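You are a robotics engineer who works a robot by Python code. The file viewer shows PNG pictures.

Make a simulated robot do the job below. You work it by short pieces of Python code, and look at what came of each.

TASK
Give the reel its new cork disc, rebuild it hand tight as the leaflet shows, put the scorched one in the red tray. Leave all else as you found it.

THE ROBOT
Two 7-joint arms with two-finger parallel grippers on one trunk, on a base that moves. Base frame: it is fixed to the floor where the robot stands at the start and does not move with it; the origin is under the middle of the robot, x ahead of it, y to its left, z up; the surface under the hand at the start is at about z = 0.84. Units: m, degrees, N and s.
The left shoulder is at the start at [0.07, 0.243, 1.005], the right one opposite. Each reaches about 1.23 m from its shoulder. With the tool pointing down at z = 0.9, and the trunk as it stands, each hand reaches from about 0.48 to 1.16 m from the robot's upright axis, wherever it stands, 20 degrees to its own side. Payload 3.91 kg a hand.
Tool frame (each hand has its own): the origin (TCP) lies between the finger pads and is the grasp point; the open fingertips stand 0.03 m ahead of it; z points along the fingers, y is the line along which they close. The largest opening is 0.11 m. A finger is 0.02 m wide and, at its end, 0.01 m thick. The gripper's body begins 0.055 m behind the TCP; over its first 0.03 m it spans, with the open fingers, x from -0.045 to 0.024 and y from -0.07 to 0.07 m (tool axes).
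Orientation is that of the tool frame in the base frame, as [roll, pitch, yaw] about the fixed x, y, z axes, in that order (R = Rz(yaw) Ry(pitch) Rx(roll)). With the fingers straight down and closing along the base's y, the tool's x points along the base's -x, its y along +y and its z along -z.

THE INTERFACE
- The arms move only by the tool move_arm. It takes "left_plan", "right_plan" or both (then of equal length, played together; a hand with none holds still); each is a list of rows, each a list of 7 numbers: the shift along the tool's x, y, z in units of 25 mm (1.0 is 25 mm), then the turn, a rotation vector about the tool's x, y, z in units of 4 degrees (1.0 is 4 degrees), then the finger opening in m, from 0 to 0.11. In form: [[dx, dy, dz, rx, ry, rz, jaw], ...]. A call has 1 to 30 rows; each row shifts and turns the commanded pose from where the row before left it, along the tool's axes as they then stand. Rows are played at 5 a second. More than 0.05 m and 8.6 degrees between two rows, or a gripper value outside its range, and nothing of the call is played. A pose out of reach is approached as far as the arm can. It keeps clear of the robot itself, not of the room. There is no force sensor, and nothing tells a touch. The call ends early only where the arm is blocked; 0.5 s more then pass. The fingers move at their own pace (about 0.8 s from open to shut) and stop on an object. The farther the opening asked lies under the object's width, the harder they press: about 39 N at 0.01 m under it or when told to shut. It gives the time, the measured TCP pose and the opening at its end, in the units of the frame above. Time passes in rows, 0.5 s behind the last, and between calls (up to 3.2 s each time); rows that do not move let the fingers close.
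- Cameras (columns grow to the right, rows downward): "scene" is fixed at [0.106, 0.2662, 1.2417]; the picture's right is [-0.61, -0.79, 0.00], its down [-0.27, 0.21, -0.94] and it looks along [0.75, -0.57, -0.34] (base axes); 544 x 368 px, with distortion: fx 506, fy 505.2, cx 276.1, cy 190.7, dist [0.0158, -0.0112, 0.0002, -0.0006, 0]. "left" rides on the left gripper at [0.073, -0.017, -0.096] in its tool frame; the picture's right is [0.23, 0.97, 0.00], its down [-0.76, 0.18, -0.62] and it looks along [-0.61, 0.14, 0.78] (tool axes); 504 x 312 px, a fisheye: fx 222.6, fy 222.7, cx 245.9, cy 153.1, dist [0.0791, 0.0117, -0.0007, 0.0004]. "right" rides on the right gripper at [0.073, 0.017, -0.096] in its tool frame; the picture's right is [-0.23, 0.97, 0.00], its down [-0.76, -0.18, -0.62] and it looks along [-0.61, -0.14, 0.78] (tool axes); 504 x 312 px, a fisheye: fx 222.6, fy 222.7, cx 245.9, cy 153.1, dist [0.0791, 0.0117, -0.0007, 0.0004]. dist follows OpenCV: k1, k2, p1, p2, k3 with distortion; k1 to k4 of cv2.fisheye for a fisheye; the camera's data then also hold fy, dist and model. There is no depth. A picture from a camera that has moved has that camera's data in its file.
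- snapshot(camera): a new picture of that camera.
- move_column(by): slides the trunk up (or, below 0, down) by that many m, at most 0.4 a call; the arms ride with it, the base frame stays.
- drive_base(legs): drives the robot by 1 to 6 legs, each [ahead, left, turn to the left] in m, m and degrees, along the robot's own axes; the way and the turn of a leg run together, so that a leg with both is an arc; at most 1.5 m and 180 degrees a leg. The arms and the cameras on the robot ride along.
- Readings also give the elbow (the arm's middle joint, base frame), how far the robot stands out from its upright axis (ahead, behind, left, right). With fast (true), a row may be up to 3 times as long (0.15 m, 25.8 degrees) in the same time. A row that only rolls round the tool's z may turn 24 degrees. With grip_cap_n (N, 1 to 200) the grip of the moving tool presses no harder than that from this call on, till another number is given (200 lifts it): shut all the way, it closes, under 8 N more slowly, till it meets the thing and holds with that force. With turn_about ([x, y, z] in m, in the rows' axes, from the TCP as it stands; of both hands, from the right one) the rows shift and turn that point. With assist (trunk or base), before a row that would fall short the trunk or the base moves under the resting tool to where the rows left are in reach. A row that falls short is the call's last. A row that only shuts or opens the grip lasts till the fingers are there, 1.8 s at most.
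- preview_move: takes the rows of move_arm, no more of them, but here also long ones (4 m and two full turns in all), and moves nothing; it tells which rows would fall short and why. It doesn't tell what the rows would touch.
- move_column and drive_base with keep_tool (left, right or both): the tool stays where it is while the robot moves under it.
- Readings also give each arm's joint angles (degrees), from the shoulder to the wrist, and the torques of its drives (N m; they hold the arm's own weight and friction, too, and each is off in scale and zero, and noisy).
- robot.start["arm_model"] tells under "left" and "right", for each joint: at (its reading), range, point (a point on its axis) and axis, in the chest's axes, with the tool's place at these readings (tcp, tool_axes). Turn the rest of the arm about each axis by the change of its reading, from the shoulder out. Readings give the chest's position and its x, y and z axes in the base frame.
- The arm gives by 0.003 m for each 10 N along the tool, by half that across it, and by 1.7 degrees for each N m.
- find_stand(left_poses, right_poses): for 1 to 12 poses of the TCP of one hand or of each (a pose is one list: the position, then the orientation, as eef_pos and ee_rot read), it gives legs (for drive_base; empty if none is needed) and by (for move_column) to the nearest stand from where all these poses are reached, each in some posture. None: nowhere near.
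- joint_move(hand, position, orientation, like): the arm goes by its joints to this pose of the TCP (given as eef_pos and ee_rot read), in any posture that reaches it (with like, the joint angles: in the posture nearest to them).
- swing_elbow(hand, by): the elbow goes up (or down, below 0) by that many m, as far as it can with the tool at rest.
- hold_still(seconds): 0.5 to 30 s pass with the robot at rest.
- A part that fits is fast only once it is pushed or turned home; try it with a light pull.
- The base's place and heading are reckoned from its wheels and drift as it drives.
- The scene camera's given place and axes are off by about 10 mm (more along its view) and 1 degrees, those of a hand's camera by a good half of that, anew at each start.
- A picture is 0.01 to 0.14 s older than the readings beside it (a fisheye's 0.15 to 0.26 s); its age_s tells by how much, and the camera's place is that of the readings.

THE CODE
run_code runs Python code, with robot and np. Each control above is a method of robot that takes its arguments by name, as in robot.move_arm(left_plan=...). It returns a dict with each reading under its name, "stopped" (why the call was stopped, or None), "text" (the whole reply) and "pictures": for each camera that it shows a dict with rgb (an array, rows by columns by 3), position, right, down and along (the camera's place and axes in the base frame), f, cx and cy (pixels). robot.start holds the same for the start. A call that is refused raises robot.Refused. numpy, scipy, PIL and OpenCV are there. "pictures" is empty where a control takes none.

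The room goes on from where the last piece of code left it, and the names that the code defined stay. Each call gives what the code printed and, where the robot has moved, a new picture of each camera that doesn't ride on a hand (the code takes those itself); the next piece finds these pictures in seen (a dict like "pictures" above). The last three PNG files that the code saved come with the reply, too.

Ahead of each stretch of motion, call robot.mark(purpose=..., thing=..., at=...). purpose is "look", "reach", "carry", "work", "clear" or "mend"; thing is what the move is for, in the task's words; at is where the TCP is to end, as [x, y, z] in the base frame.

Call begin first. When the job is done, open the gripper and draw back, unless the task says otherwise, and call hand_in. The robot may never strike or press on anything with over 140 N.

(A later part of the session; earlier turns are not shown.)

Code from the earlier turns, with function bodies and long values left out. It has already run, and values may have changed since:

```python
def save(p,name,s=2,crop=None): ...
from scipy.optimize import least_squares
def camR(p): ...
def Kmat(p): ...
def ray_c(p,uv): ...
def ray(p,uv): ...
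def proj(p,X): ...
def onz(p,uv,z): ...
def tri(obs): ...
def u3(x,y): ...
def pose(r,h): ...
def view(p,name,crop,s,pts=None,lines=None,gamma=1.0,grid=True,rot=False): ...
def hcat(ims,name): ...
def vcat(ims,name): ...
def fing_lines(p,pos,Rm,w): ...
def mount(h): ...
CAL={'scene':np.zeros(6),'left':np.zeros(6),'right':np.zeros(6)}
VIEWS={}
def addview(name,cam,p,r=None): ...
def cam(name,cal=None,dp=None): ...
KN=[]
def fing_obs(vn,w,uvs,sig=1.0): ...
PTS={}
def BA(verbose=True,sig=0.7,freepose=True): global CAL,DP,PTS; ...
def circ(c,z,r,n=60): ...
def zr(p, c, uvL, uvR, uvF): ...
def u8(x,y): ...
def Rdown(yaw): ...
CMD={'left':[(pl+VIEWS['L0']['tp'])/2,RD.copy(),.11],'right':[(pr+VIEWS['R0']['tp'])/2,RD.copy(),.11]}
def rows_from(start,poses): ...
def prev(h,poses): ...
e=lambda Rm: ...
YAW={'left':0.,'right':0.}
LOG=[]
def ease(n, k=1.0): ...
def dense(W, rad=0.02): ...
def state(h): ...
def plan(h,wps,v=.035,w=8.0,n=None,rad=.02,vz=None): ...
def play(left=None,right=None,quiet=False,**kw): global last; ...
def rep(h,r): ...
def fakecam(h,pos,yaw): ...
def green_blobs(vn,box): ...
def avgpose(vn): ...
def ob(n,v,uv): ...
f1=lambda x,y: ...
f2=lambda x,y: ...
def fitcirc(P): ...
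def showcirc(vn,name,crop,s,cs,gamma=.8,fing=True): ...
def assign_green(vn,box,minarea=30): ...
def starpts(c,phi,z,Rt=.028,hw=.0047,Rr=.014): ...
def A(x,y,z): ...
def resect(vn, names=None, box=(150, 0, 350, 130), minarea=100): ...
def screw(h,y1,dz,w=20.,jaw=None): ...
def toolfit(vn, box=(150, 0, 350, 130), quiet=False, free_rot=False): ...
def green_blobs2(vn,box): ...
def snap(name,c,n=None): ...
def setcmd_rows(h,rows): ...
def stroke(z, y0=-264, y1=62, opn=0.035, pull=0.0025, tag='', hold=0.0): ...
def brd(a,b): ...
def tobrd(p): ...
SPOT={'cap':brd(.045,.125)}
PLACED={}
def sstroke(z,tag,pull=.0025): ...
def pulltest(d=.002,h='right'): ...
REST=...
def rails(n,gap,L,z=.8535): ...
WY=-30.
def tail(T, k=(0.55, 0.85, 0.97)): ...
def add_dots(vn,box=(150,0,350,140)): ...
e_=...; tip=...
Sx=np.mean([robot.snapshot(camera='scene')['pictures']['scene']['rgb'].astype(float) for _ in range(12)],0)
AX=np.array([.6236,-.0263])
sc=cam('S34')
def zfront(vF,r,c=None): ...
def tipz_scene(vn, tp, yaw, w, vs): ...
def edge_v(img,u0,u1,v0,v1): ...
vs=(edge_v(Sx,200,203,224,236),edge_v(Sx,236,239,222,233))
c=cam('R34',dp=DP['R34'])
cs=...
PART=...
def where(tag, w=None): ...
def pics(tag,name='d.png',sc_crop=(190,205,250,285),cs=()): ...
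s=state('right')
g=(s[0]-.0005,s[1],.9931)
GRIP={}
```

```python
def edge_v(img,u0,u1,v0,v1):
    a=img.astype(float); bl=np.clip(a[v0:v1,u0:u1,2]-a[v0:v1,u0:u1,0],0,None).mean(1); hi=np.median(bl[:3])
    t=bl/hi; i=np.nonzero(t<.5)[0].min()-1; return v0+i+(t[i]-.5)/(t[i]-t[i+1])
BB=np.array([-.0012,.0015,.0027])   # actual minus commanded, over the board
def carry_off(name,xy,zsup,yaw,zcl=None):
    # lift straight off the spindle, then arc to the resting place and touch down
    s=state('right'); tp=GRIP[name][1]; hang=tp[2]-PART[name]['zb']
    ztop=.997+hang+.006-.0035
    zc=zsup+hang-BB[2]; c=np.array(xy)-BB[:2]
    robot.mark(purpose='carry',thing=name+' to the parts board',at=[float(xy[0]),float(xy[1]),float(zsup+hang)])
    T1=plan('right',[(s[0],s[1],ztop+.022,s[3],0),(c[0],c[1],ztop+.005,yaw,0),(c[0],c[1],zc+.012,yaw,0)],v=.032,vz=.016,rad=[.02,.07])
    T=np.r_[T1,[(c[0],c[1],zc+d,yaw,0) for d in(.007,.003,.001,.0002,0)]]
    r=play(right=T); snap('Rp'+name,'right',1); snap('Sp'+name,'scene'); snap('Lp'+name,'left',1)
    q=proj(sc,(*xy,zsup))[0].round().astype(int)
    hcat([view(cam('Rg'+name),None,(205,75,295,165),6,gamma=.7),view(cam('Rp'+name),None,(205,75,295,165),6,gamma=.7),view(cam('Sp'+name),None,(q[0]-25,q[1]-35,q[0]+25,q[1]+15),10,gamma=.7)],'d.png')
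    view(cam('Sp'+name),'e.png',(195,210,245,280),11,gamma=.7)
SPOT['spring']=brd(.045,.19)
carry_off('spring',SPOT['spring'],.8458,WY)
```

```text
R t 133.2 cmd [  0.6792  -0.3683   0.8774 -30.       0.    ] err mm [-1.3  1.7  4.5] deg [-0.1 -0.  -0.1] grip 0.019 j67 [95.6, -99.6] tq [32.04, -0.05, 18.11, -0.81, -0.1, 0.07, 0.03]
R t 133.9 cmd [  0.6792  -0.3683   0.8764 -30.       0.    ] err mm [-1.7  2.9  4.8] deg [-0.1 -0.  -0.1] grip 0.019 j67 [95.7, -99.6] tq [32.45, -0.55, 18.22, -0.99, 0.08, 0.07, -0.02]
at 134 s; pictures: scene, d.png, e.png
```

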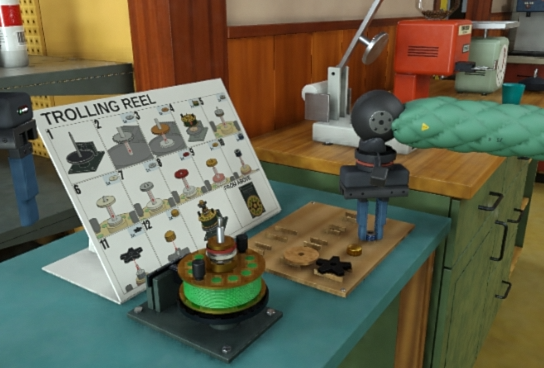

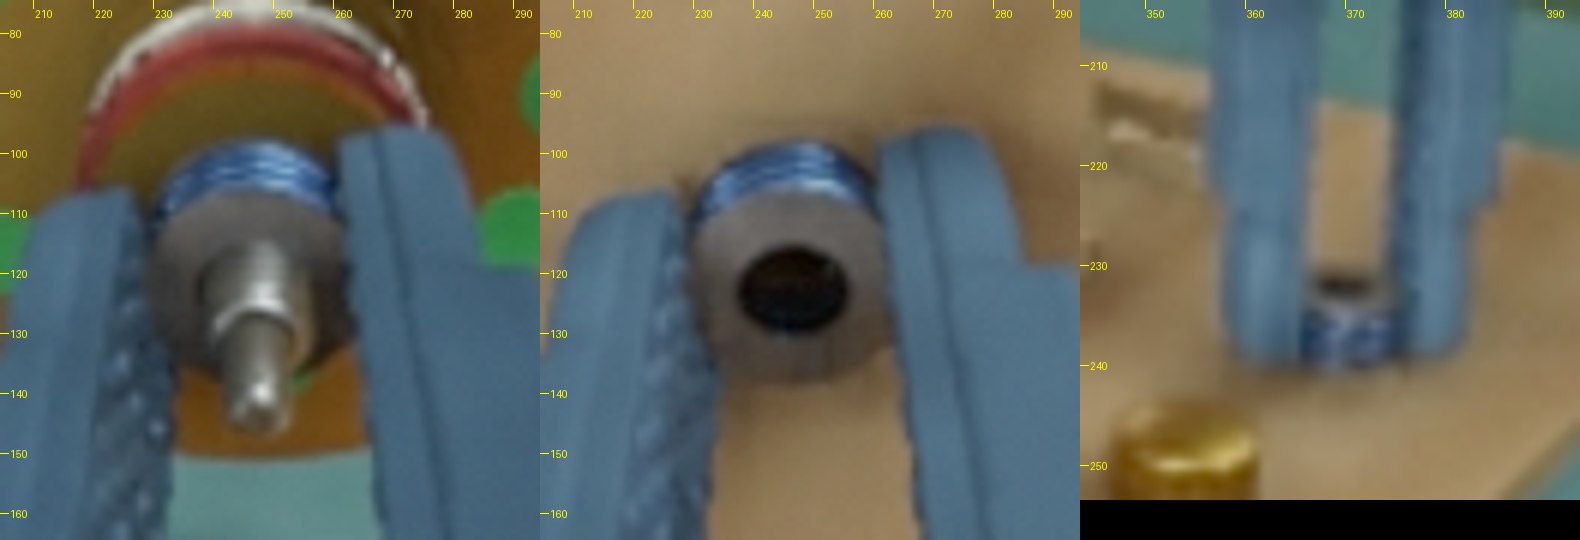

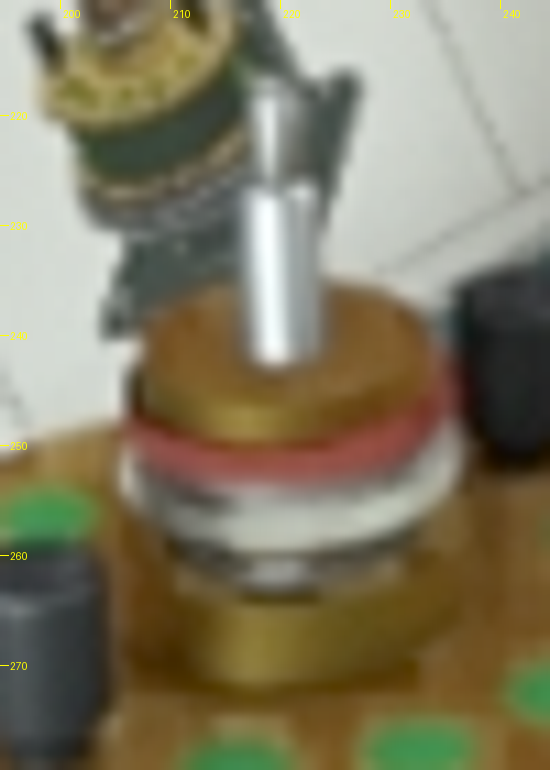

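```python
d=pulltest(-.0012); snap('R40','right',1); snap('S40','scene')
q=proj(sc,(*SPOT['spring'],.846))[0].round().astype(int)
hcat([view(cam('R40'),None,(205,75,295,165),6,gamma=.7),view(cam('S40'),None,(q[0]-25,q[1]-35,q[0]+25,q[1]+15),10,gamma=.7)],'d.png')
```

```text
R t 134.4 cmd [  0.6792  -0.3683   0.8752 -30.       0.    ] err mm [0.8 1.7 5. ] deg [-0.1 -0.  -0.1] grip 0.019 j67 [95.6, -99.7] tq [32.85, -0.11, 19.21, -1.56, -0.04, -0.03, -0.04]
followed mm -1.0 of -1.2
at 134 s; pictures: scene, d.png
```

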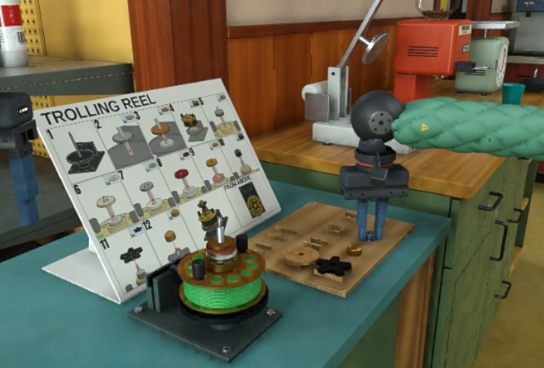

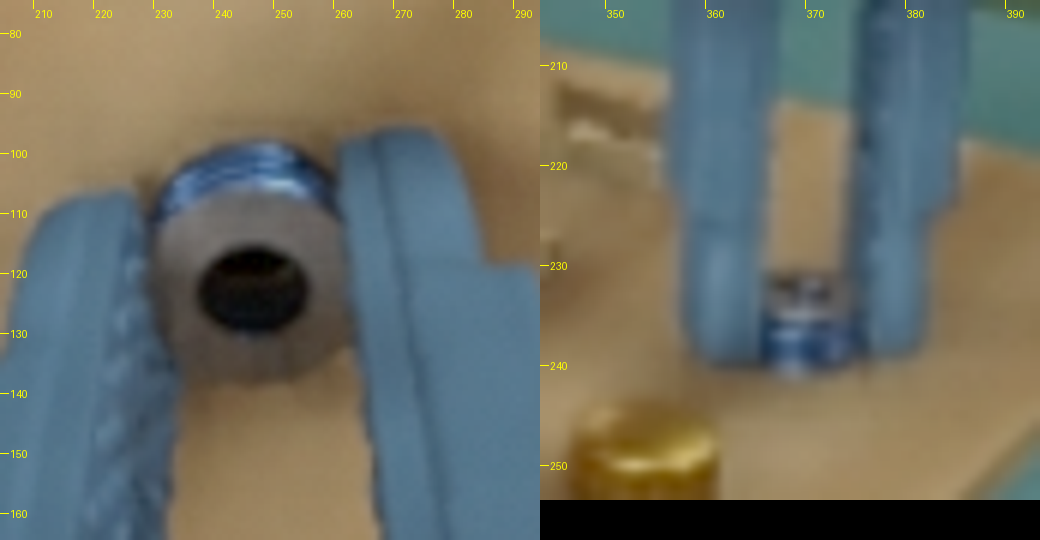

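```python
d=pulltest(-.002); snap('R41','right',1); snap('S41','scene'); print(last['chest position'],last['chest axes'])
hcat([view(cam('R41'),None,(205,75,295,165),6,gamma=.7),view(cam('S41'),None,(q[0]-25,q[1]-35,q[0]+25,q[1]+15),10,gamma=.7)],'d.png')
for l in LOG:
    p=np.array(l['r']['right_eef_pos']); print(l['r']['t'],((p-l['cmd']['right'][:3])*1000).round(1),l['r']['chest position'],l['r']['chest axes'][2],round(l['r']['right_elbow'][2],3))
```

```text
R t 134.9 cmd [  0.6792  -0.3683   0.8732 -30.       0.    ] err mm [-1.7  2.2  6.1] deg [-0.   0.  -0.3] grip 0.019 j67 [95.5, -99.7] tq [30.26, -0.26, 16.94, -1.22, -0.14, -0.06, -0.09]
followed mm -0.9 of -2.0
[0.0079, -0.0006, 1.0057] [[1.0, 0.0, -0.0084], [0.0, 1.0, 0.0009], [0.0084, -0.0009, 1.0]]
3.3 [-2.4  1.9  1.5] [0.0092, -0.0006, 1.0035] [0.0088, -0.0004, 1.0] 1.087
7.2 [-1.7  2.9  2.3] [0.0098, 0.0005, 1.0048] [0.0093, 0.0007, 1.0] 1.178
10.2 [-0.9  2.7  2.6] [0.0094, 0.0017, 1.0033] [0.0094, 0.0012, 1.0] 1.237
12.2 [-0.8  1.8  1.9] [0.0092, 0.0012, 1.006] [0.0093, 0.0012, 1.0] 1.268
13.3 [-1.   2.2  2.2] [0.0094, 0.0011, 1.0059] [0.0096, 0.0011, 1.0] 1.264
14.7 [-1.2  2.5  2.3] [0.0096, 0.0026, 1.0037] [0.0095, 0.0014, 1.0] 1.246
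18.6 [0.3 2.2 1.2] [0.011, 0.0014, 1.0039] [0.01, 0.0016, 0.9999] 1.108
19.1 [ 0.4  2.2 -0.8] [0.0112, 0.0014, 1.0037] [0.0102, 0.0016, 0.9999] 1.108
24.4 [-1.   1.9  3.9] [0.008, 0.0012, 1.0056] [0.0086, 0.0016, 1.0] 1.34
28.4 [-0.6  4.6  1.6] [0.0104, 0.002, 1.0029] [0.0099, 0.0015, 1.0] 1.104
29.0 [-0.6  4.6 -0.4] [0.0108, 0.0019, 1.0027] [0.0103, 0.0014, 0.9999] 1.106
33.7 [-0.4  4.5  3.2] [0.0092, 0.0017, 1.0045] [0.0091, 0.0014, 1.0] 1.336
37.7 [-1.1  2.5 -0.8] [0.0102, 0.0009, 1.0023] [0.0102, 0.0014, 0.9999] 1.105
42.3 [-0.7  2.1  2.7] [0.0092, 0.0022, 1.0047] [0.0092, 0.0014, 1.0] 1.336
46.4 [-0.4  1.2  0.1] [0.0108, 0.001, 1.0044] [0.0105, 0.0014, 0.9999] 1.103
51.1 [-1.4  1.7  2.9] [0.0095, 0.002, 1.0033] [0.0091, 0.0016, 1.0] 1.333
55.1 [-0.8  1.3  1.9] [0.0095, 0.0009, 1.006] [0.0098, 0.0013, 1.0] 1.1
55.9 [-2.4  2.1  3.2] [0.0093, 0.0009, 1.006] [0.0096, 0.0013, 1.0] 1.105
60.4 [-1.6  3.2  2.4] [0.0091, -0.0016, 1.0064] [0.0088, -0.0007, 1.0] 1.054
61.4 [-1.1  3.1  6. ] [0.0066, 0.0005, 1.007] [0.008, -0.0005, 1.0] 1.05
62.1 [-0.4  1.4  3.5] [0.009, -0.0011, 1.006] [0.0089, -0.0007, 1.0] 1.05
68.9 [-0.5  0.6  3.1] [0.0099, 0.0005, 1.0064] [0.0092, 0.0011, 1.0] 1.271
70.9 [0.2 1.8 1.8] [0.0102, 0.0002, 1.0064] [0.0095, 0.0009, 1.0] 1.263
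72.3 [0.4 2.1 1.9] [0.0105, 0.0014, 1.005] [0.0096, 0.0009, 1.0] 1.25
76.0 [-1.8  1.2  2.8] [0.0105, 0.0015, 1.0045] [0.0096, 0.001, 1.0] 1.091
81.2 [-0.9  2.1  4. ] [0.0078, 0.0014, 1.0048] [0.0089, 0.0013, 1.0] 1.306
85.2 [-0.4  1.4  1. ] [0.0099, 0.0023, 1.0056] [0.01, 0.0016, 0.9999] 1.087
90.3 [-2.1  1.5  2.1] [0.0086, 0.0016, 1.0062] [0.0091, 0.0014, 1.0] 1.303
94.3 [-1.   3.6 -0.7] [0.0099, 0.0014, 1.0034] [0.0104, 0.0017, 0.9999] 1.085
99.4 [-1.6  0.9  4.2] [0.0096, 0.0015, 1.0043] [0.0088, 0.0012, 1.0] 1.3
103.3 [-0.9 -0.7  3.3] [0.0097, 0.0009, 1.0048] [0.0099, 0.0013, 1.0] 1.088
103.9 [-0.9 -0.7  1.3] [0.0099, 0.0009, 1.0047] [0.0101, 0.0012, 0.9999] 1.088
109.1 [-1.7  0.9  2.9] [0.0095, 0.0012, 1.0034] [0.0089, 0.0013, 1.0] 1.299
113.2 [-1.4  0.8  2.5] [0.0102, 0.0012, 1.0066] [0.0097, 0.0012, 1.0] 1.086
117.4 [-2.3  0.8  2.6] [0.009, -0.0005, 1.0018] [0.009, -0.0003, 1.0] 1.023
118.6 [-1.8  0.3  2.6] [0.009, -0.0005, 1.0018] [0.0089, -0.0003, 1.0] 1.011
119.3 [-1.7  0.6  4. ] [0.0089, -0.0006, 1.0018] [0.0088, -0.0004, 1.0] 1.01
120.2 [-0.6  0.9  3.6] [0.0089, -0.0005, 1.0018] [0.0089, -0.0003, 1.0] 1.01
124.1 [-1.   1.6  4.2] [0.0108, 0.0011, 1.0048] [0.0096, 0.0012, 1.0] 1.124
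126.4 [-0.9  2.7  3.6] [0.0098, 0.001, 1.0005] [0.0097, 0.0012, 1.0] 1.121
133.2 [-1.3  1.7  4.5] [0.0082, -0.0007, 1.0056] [0.0087, -0.001, 1.0] 1.025
133.9 [-1.7  2.9  4.8] [0.0083, -0.0007, 1.0056] [0.0087, -0.001, 1.0] 1.025
134.4 [0.8 1.7 5. ] [0.0083, -0.0007, 1.0056] [0.0087, -0.001, 1.0] 1.025
134.9 [-1.7  2.2  6.1] [0.0079, -0.0006, 1.0057] [0.0084, -0.0009, 1.0] 1.025
at 135 s; pictures: scene, d.png
```

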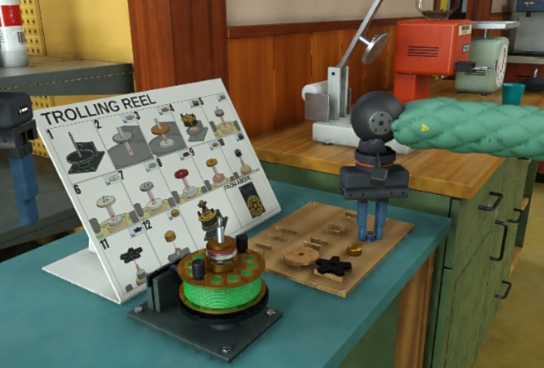

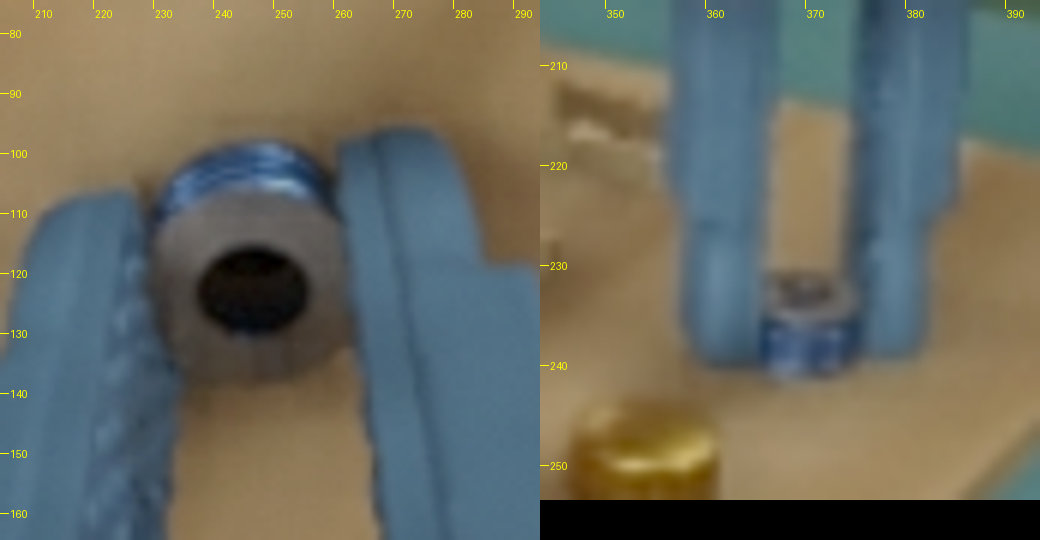

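```python
BS=np.array([-.0004,.0020,.0040])   # actual minus commanded, at the spindle
def release(name,dz,opn):
    s=state('right'); robot.mark(purpose='clear',thing=name,at=[float(s[0]),float(s[1]),.93])
    rows=([(s[0],s[1],s[2]+dz,s[3],0.)] if dz else [])+[(s[0],s[1],s[2]+dz,s[3],opn)]
    r=play(right=rows); PLACED[name]=state('right'); snap('P'+name,'right',1)
def to_spindle(name,tipz,opn,yaw=WY):
    s=state('right'); robot.mark(purpose='reach',thing=name+' on the spindle',at=[float(AX[0]),float(AX[1]),float(PART[name]['zb']+.031)])
    a=np.r_[AX,tipz+.03]-BS; f=.55
    W=[(s[0],s[1],.95,s[3],s[4]),(s[0]+(a[0]-s[0])*f,s[1]+(a[1]-s[1])*f,1.05,s[3]+(yaw-s[3])*f,opn),(a[0],a[1],1.05,yaw,opn),(*a,yaw,opn)]
    r=play(right=tail(plan('right',W,rad=[.03,.06,.018],v=.036,vz=.028)))
    tp=where('h'+name); P=PART[name]; pics('h'+name,cs=[(AX,P['zt'],P['r'])]); return tp
release('spring',.0012,.034)
tp=to_spindle('brass',.967,.042)
view(cam('Pspring'),'e.png',(205,75,295,165),6,gamma=.7)
```

```text
R t 135.6 cmd [  0.6792  -0.3683   0.8744 -30.       0.034 ] err mm [-0.   1.2  2.4] deg [ 0.1  0.1 -0.3] grip 0.0338 j67 [95.4, -99.8] tq [32.8, -0.05, 18.94, -1.09, 0.05, 0.05, -0.04]
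R t 140.4 cmd [  0.624   -0.0283   0.993  -30.       0.042 ] err mm [-1.   2.2  4. ] deg [-0.1 -0.  -0.3] grip 0.042 j67 [98.0, -65.6] tq [41.99, -1.91, 17.98, -3.67, -0.02, 0.03, 0.02]
Rhbrass n 4 tool [ 0.6232 -0.0261  0.9965] read [ 0.6228 -0.0269  0.9966] rot [ 0.   -0.   -0.04] rms 0.03
   off axis mm [-0.4  0.2] tips z (dots) 0.9665 scene [0.9662 0.9649] bias [-0.8  2.2  3.5]
at 140 s; pictures: scene, d.png, e.png
```

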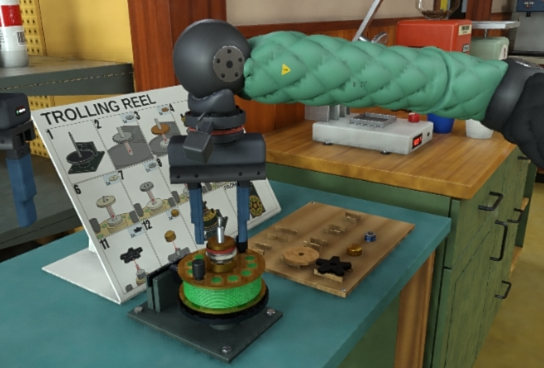

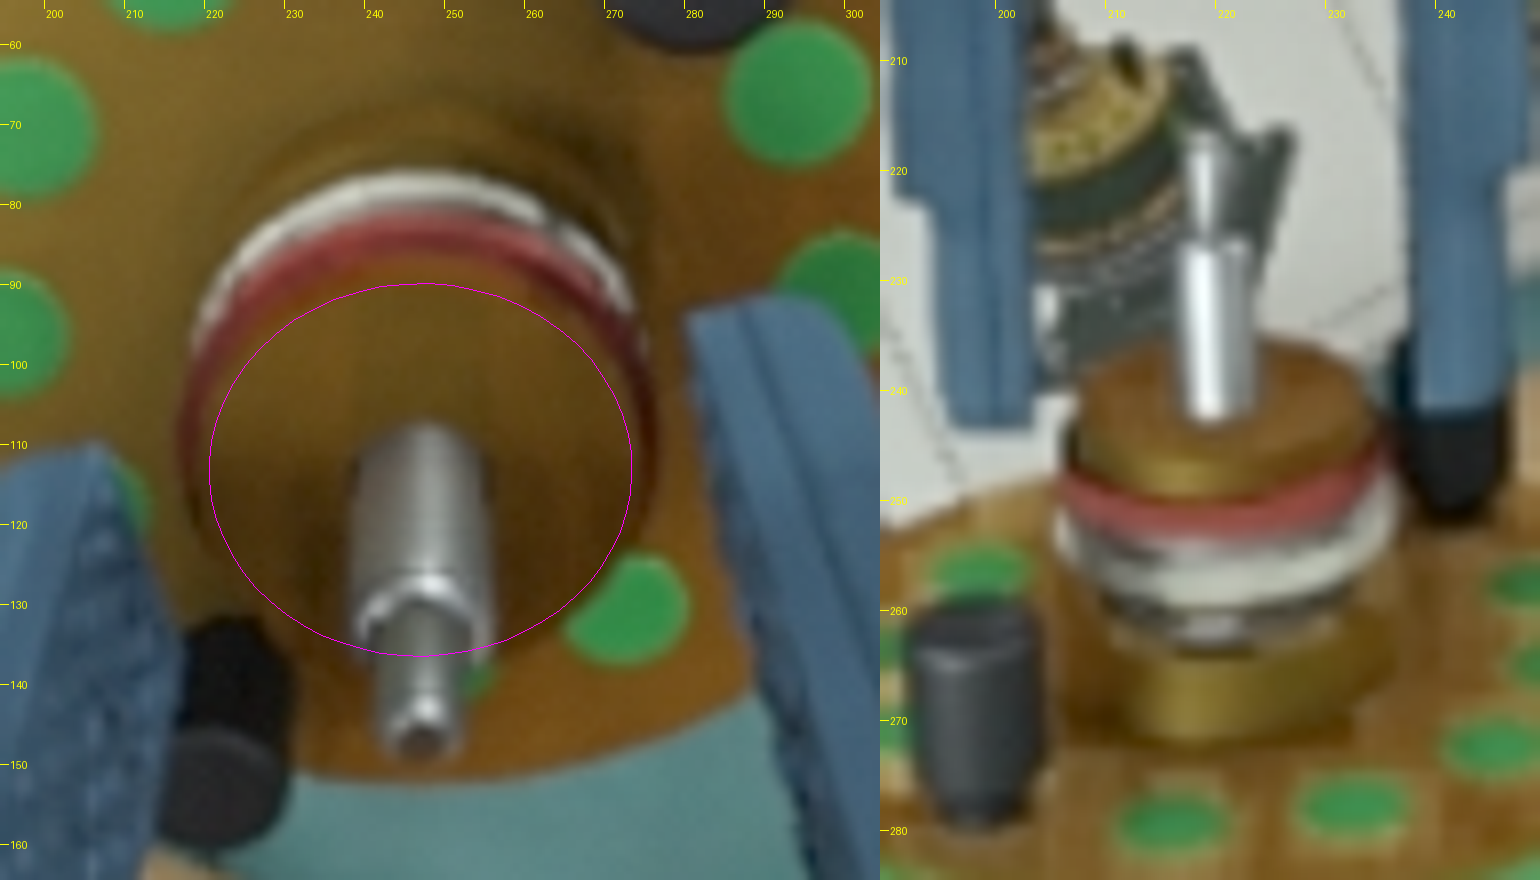

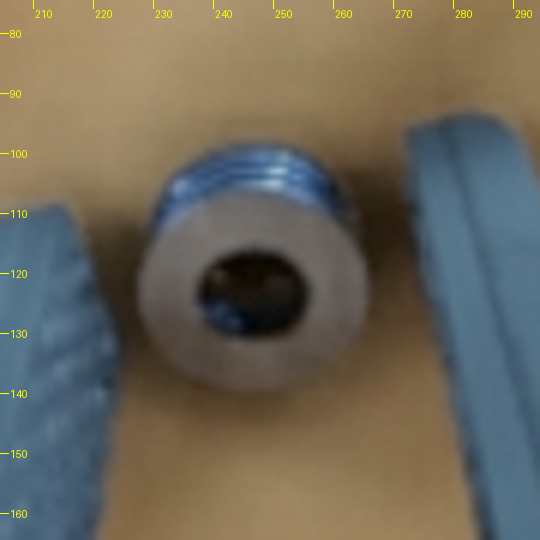

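```python
def grip_at(name,tp,tipnow,tipz,gain=.8):
    s=state('right'); d=np.r_[(AX-tp[:2])*gain,tipz-tipnow]; g=s[:3]+d
    rows=[(*(s[:3]+d*u),s[3],s[4]) for u in(.4,.8,1)]+[(*g,s[3],0.)]
    r=play(right=rows); GRIP[name]=(state('right'),where('g'+name)); P=PART[name]
    print('   width',last['right_grip_width'],'expected',2*P['r']-.0012); pics('g'+name,cs=[(AX,P['zt'],P['r'])])
grip_at('brass',tp,.9663,.9602)
```

```text
R t 142.3 cmd [  0.6244  -0.0285   0.9869 -30.       0.    ] err mm [-0.6  2.4  4.8] deg [-0.4  0.1 -0.3] grip 0.0311 j67 [97.5, -65.8] tq [42.53, -0.85, 17.47, -3.85, -0.11, 0.15, -0.16]
Rgbrass n 5 tool [ 0.6237 -0.0272  0.9904] read [ 0.624  -0.0266  0.9901] rot [-0.01  0.01 -0.02] rms 0.06
   off axis mm [ 0.1 -0.9] tips z (dots) 0.9604 scene [0.9612 0.9598] bias [-0.6  1.3  3.5]
   width 0.0311 expected 0.0308
at 142 s; pictures: scene, d.png
```

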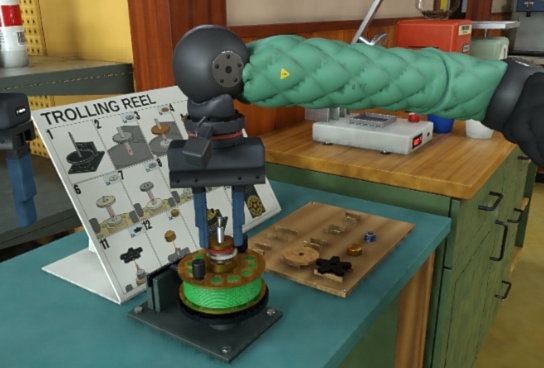

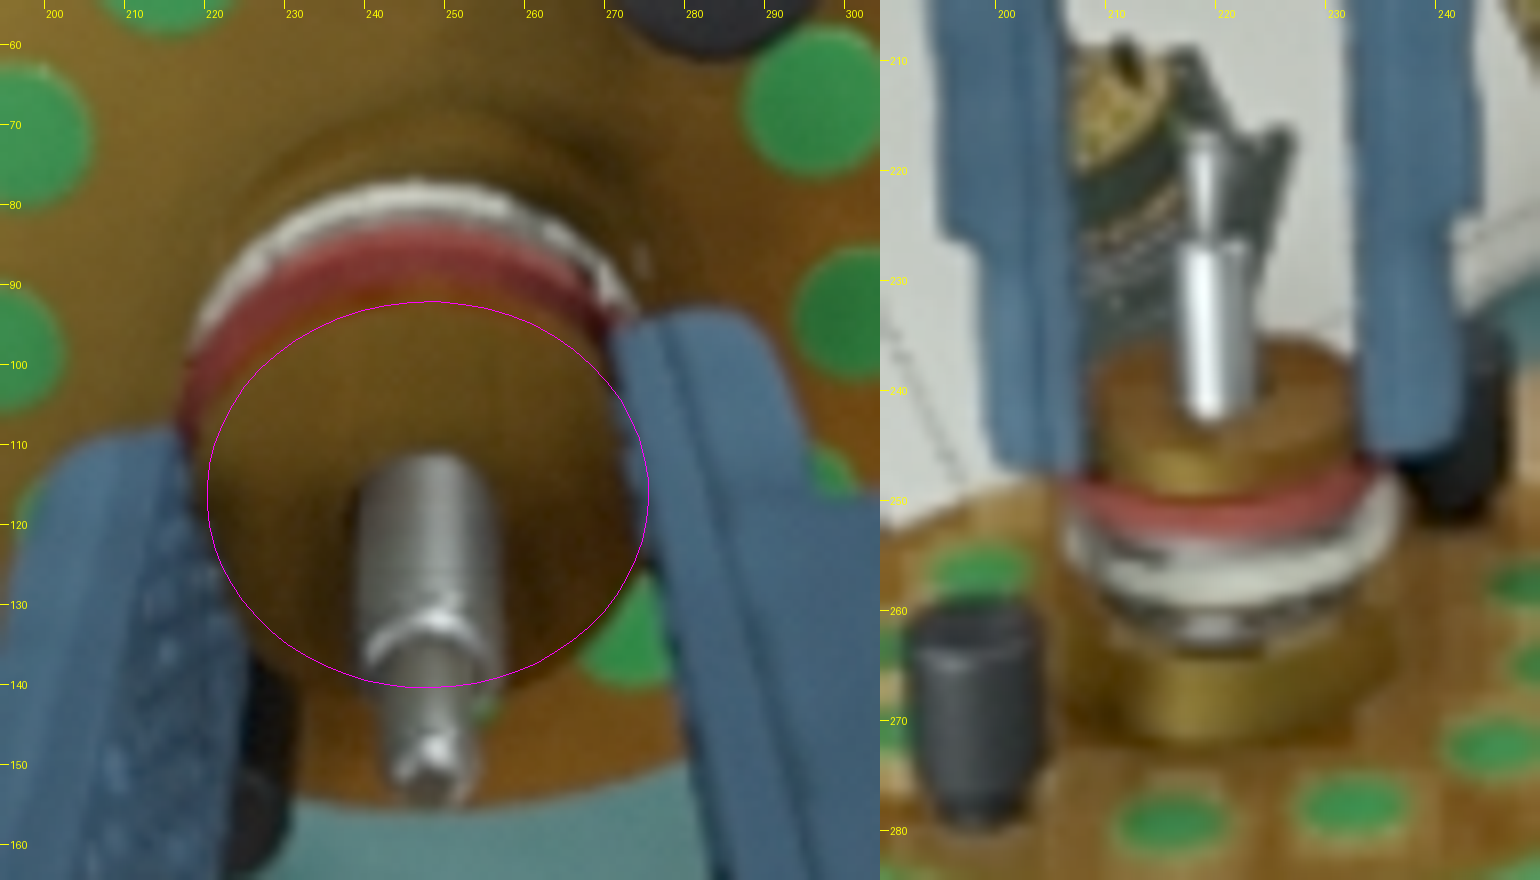

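```python
BB=np.array([-.0010,.0016,.0040]); ZR=.8540
def carry_off(name,xy,zsup,yaw):
    s=state('right'); tp=GRIP[name][1]; hang=tp[2]-PART[name]['zb']; s0=s.copy(); s0[:2]+=(AX-tp[:2])*.7
    ztop=.997+hang+.006-BS[2]
    zc=zsup+hang-BB[2]-.0004; c=np.array(xy)-BB[:2]
    robot.mark(purpose='carry',thing=name+' to the parts board',at=[float(xy[0]),float(xy[1]),float(zsup+hang)])
    T1=plan('right',[(s0[0],s0[1],s[2]+.003,s[3],0),(s0[0],s0[1],ztop+.02,s[3],0),(c[0],c[1],ztop-.01,yaw,0),(c[0],c[1],zc+.010,yaw,0)],v=.036,vz=.02,rad=[.001,.02,.07])
    T=np.r_[T1,[(c[0],c[1],zc+d,yaw,0) for d in(.005,.002,.0005,0)]]
    if len(T)>30: T=np.r_[T[:-5][np.round(np.linspace(0,len(T)-6,25)).astype(int)],T[-5:]] if False else T
    r=play(right=T); snap('Rp'+name,'right',1); snap('Sp'+name,'scene'); snap('Lp'+name,'left',1)
    print('   target z',round(zsup+hang,4),'read',r['right_eef_pos'][2],'rows',len(T))
    q=proj(sc,(*xy,zsup))[0].round().astype(int)
    hcat([view(cam('Rg'+name),None,(195,65,305,165),6,gamma=.7),view(cam('Rp'+name),None,(195,65,305,165),6,gamma=.7),view(cam('Sp'+name),None,(q[0]-25,q[1]-35,q[0]+25,q[1]+15),10,gamma=.7)],'d.png')
    view(cam('Sp'+name),'e.png',(195,210,245,280),9,gamma=.7)
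SPOT['brass']=REST['D']; carry_off('brass',REST['D'],ZR,19)
```

```text
R t 148.0 cmd [ 0.7638 -0.406   0.8808 19.      0.    ] err mm [-1.1 -1.7  5.7] deg [-0.1 -0.  -0.2] grip 0.0311 j67 [96.2, -157.7] tq [33.55, -1.14, 17.45, 0.32, 0.42, 0.22, -0.02]
   target z 0.8852 read 0.8865 rows 28
at 148 s; pictures: scene, d.png, e.png
```

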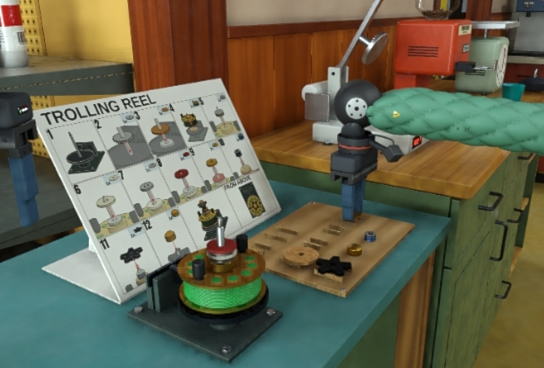

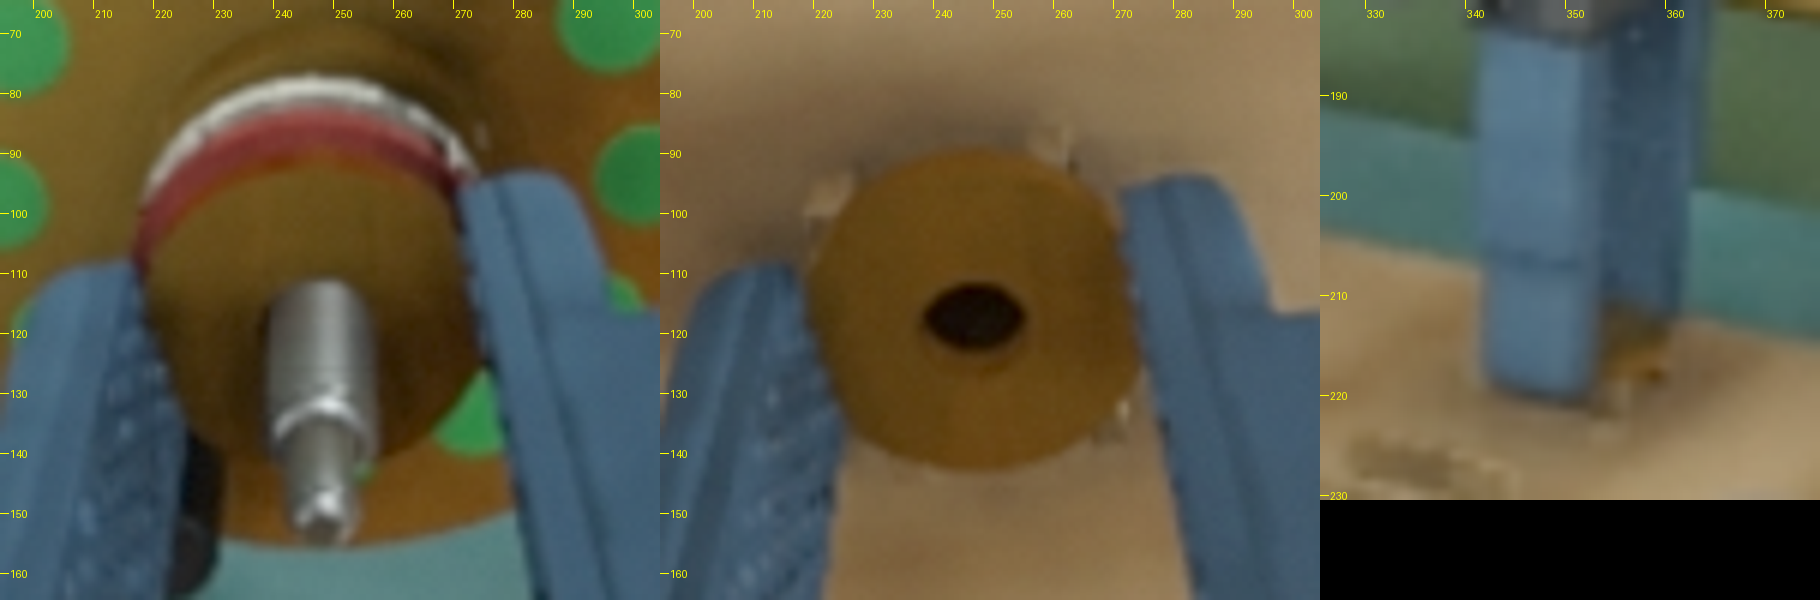

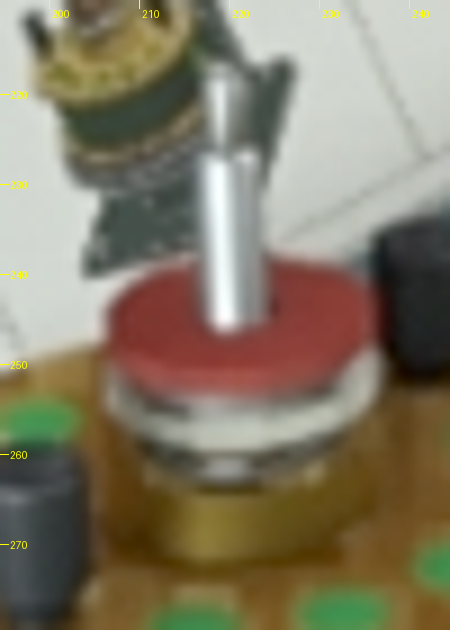

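```python
release('brass',-.001,.043)
tp=to_spindle('red',.963,.046)
view(cam('Pbrass'),'e.png',(195,65,305,165),6,gamma=.7)
```

```text
R t 149.3 cmd [ 0.7638 -0.406   0.8798 19.      0.043 ] err mm [-1.6  0.5  3.7] deg [-0.  -0.  -0.1] grip 0.043 j67 [96.1, -157.6] tq [37.06, -0.78, 19.48, -0.57, -0.04, 0.1, -0.02]
R t 154.5 cmd [  0.624   -0.0283   0.989  -30.       0.046 ] err mm [-0.8  1.7  2.3] deg [-0.1  0.3 -0.1] grip 0.0461 j67 [94.9, -66.9] tq [41.87, -1.11, 17.43, -4.57, 0.01, -0.02, -0.04]
Rhred n 4 tool [ 0.6239 -0.0273  0.9923] read [ 0.6238 -0.0272  0.9906] rot [-0.  -0.  -0.1] rms 0.06
   off axis mm [ 0.3 -1. ] tips z (dots) 0.9623 scene [0.9617 0.9608] bias [-0.1  1.   3.3]
at 154 s; pictures: scene, d.png, e.png
```

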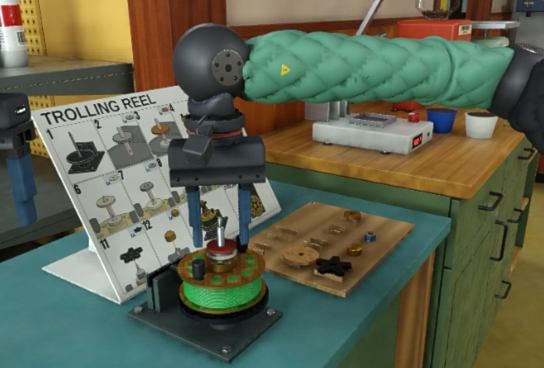

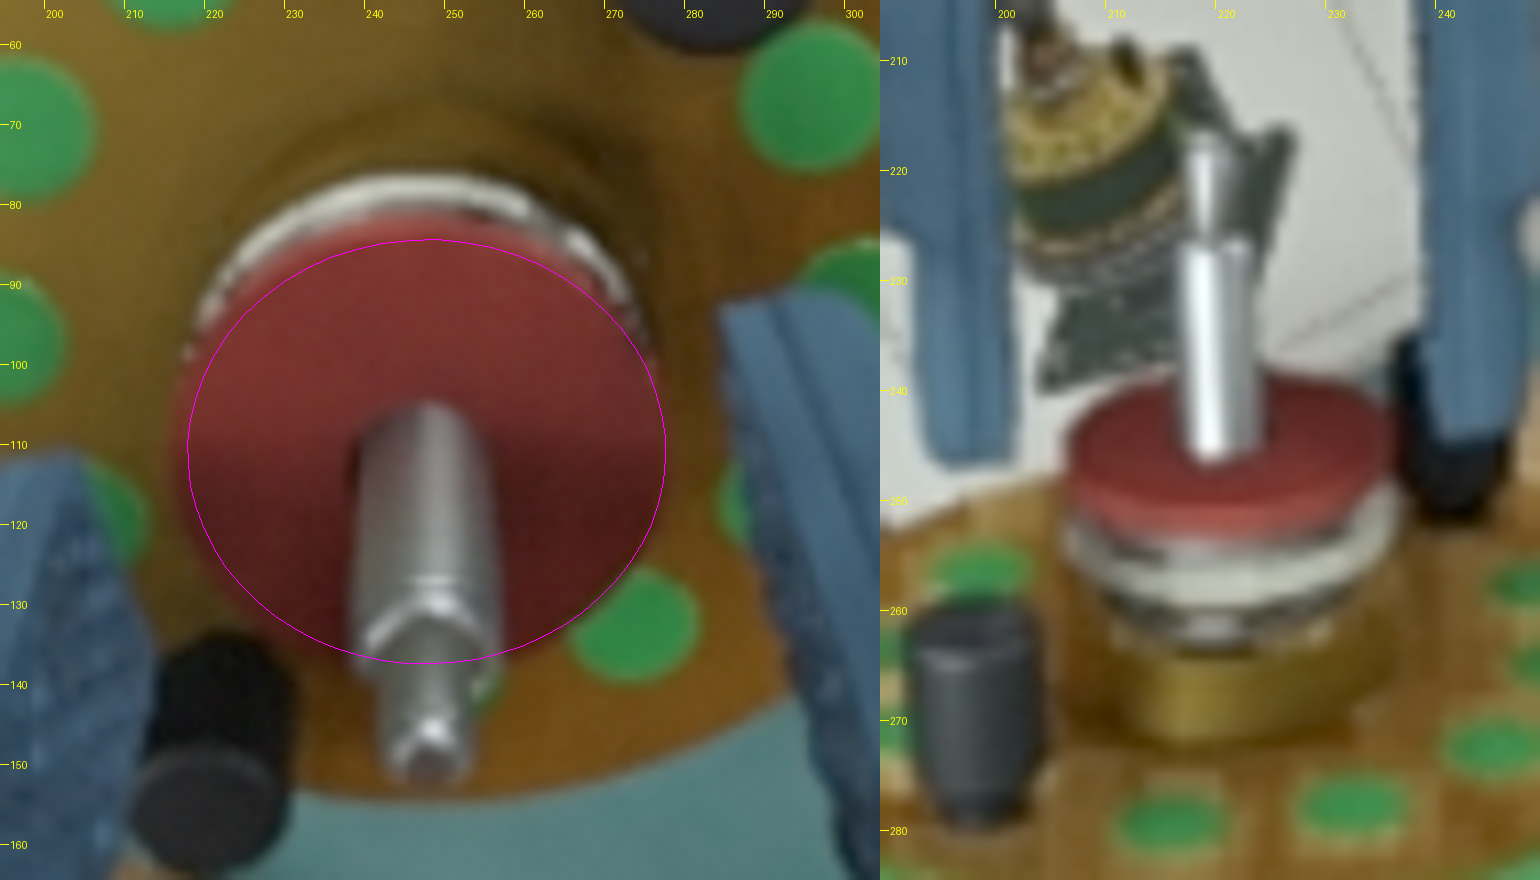

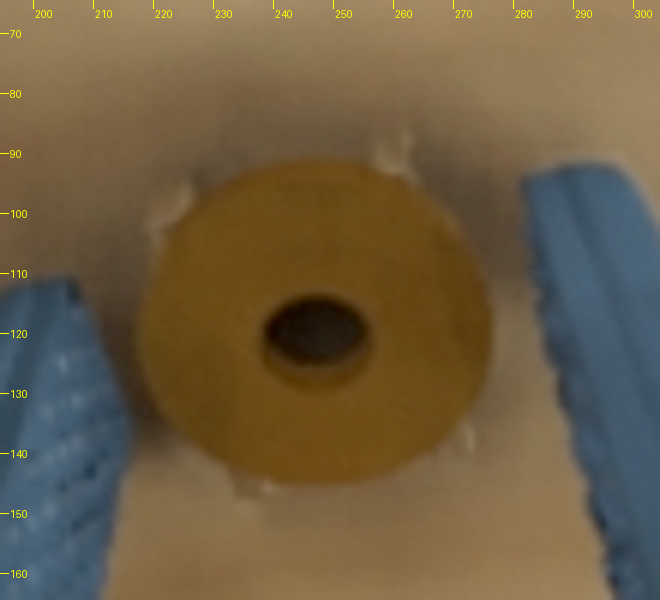

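```python
ZR=.8548; BS=np.array([-.0004,.0013,.0035]); BB=np.array([-.0012,.0010,.0038])
grip_at('red',tp,.9619,.9549,gain=1.0)
```

```text
R t 156.3 cmd [  0.6237  -0.0273   0.982  -30.       0.    ] err mm [0.1 0.8 3.2] deg [-0.1  0.3 -0.1] grip 0.0348 j67 [94.5, -66.6] tq [40.48, -0.17, 17.44, -3.72, -0.12, 0.02, -0.13]
Rgred n 5 tool [ 0.623  -0.0257  0.9848] read [ 0.6232 -0.0263  0.9845] rot [-0.01  0.01  0.16] rms 0.08
   off axis mm [-0.6  0.6] tips z (dots) 0.9548 scene [0.9555 0.9547] bias [-0.7  1.5  2.8]
   width 0.0348 expected 0.0348
at 156 s; pictures: scene, d.png
```

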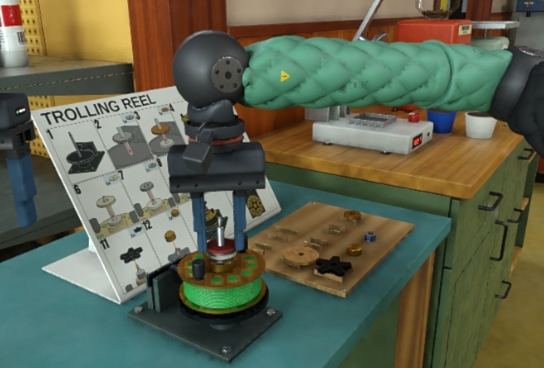

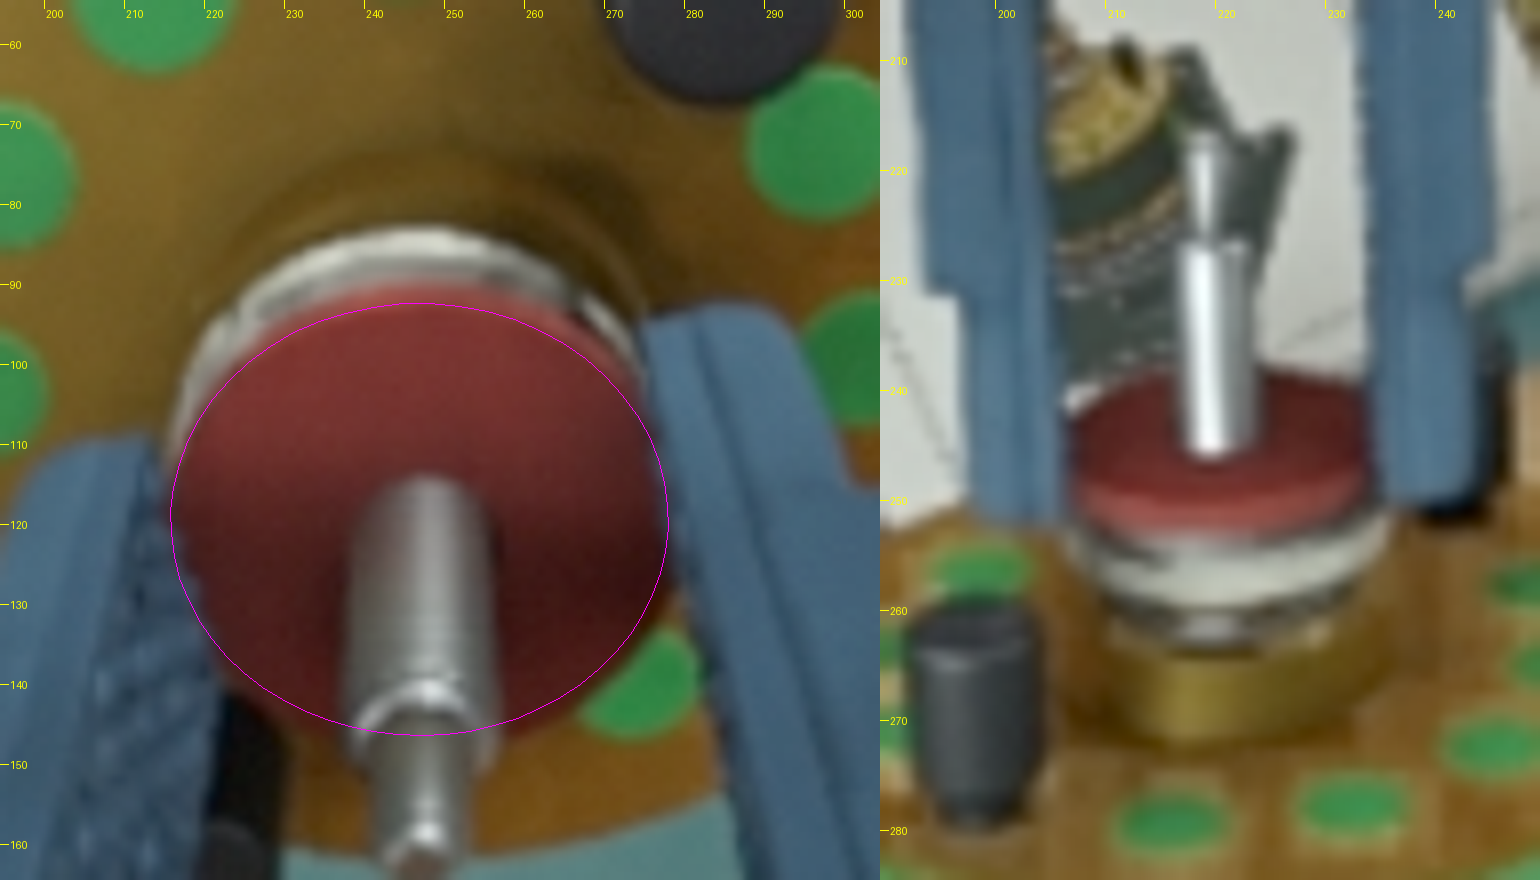

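```python
SPOT['red']=REST['C']; carry_off('red',REST['C'],ZR,19)
```

```text
R t 161.5 cmd [ 0.7407 -0.3404  0.8804 19.      0.    ] err mm [-0.1 -0.1  3.3] deg [ 0.2  0.1 -0.2] grip 0.0348 j67 [95.7, -149.9] tq [35.17, 0.34, 17.73, -1.33, -0.17, -0.03, -0.1]
   target z 0.8846 read 0.8837 rows 26
at 162 s; pictures: scene, d.png, e.png
```

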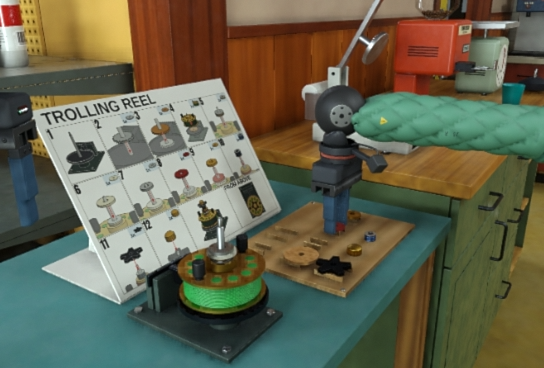

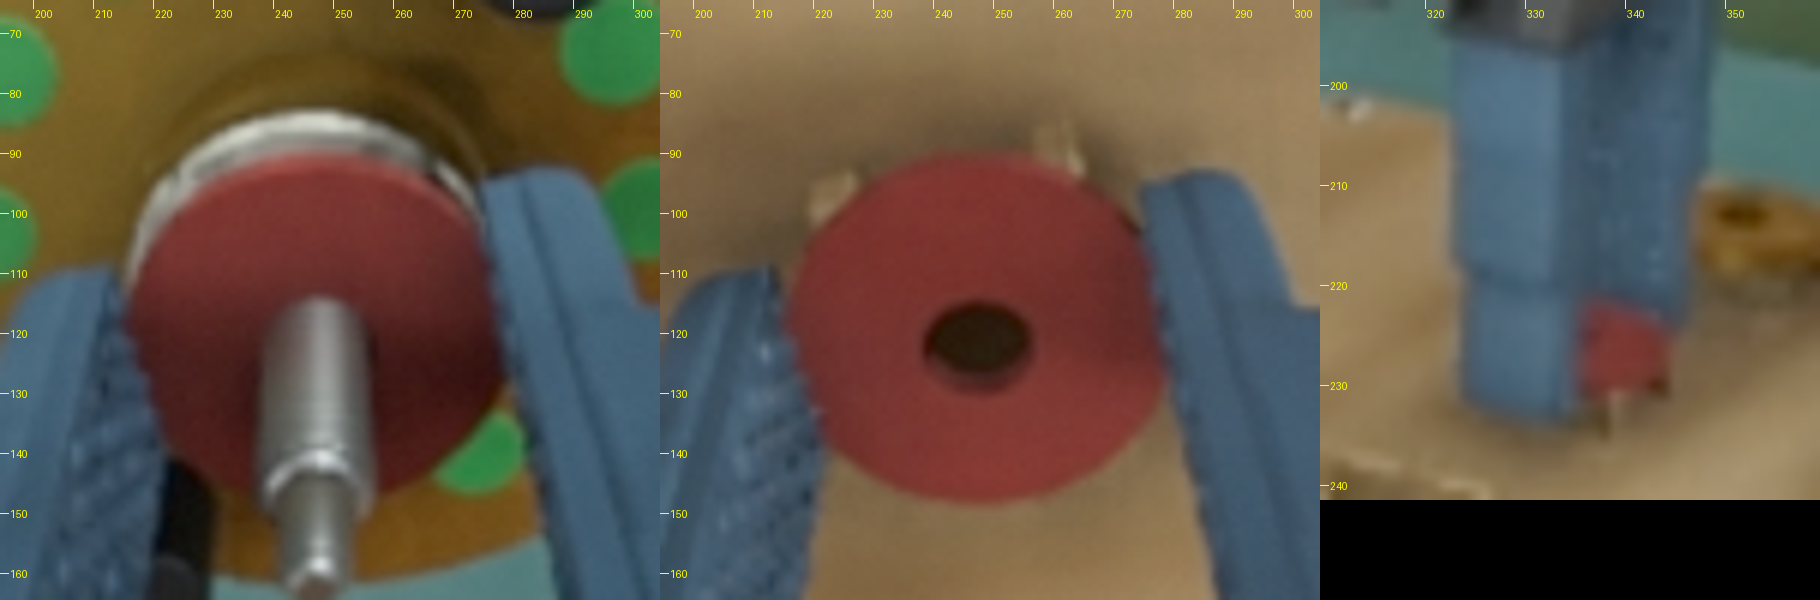

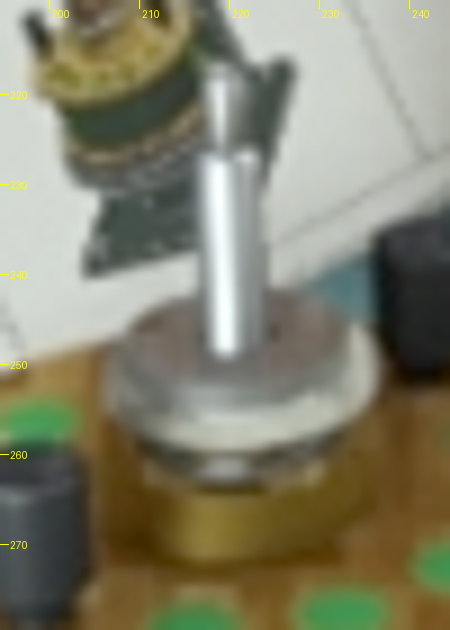

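```python
release('red',0,.047)
tp=to_spindle('steel',.9585,.044)
view(cam('Pred'),'e.png',(195,65,305,165),6,gamma=.7)
```

```text
R t 162.9 cmd [ 0.7407 -0.3404  0.8804 19.      0.047 ] err mm [-0.1  1.1  4.1] deg [ 0.2  0.1 -0.2] grip 0.0465 j67 [95.8, -149.8] tq [37.27, 0.34, 18.75, 0.11, 0.09, 0.06, 0.07]
R t 167.8 cmd [  0.624   -0.0276   0.985  -30.       0.044 ] err mm [-1.7  2.   3. ] deg [-0.1  0.3 -0.2] grip 0.0447 j67 [95.9, -66.2] tq [41.85, -1.05, 17.6, -3.65, 0.1, -0.09, -0.15]
Rhsteel n 4 tool [ 0.6224 -0.0247  0.9883] read [ 0.6224 -0.0267  0.9879] rot [ 0.    0.   -0.06] rms 0.05
   off axis mm [-1.2  1.6] tips z (dots) 0.9583 scene [0.9591 0.9573] bias [-1.6  2.9  3.3]
at 168 s; pictures: scene, d.png, e.png
```

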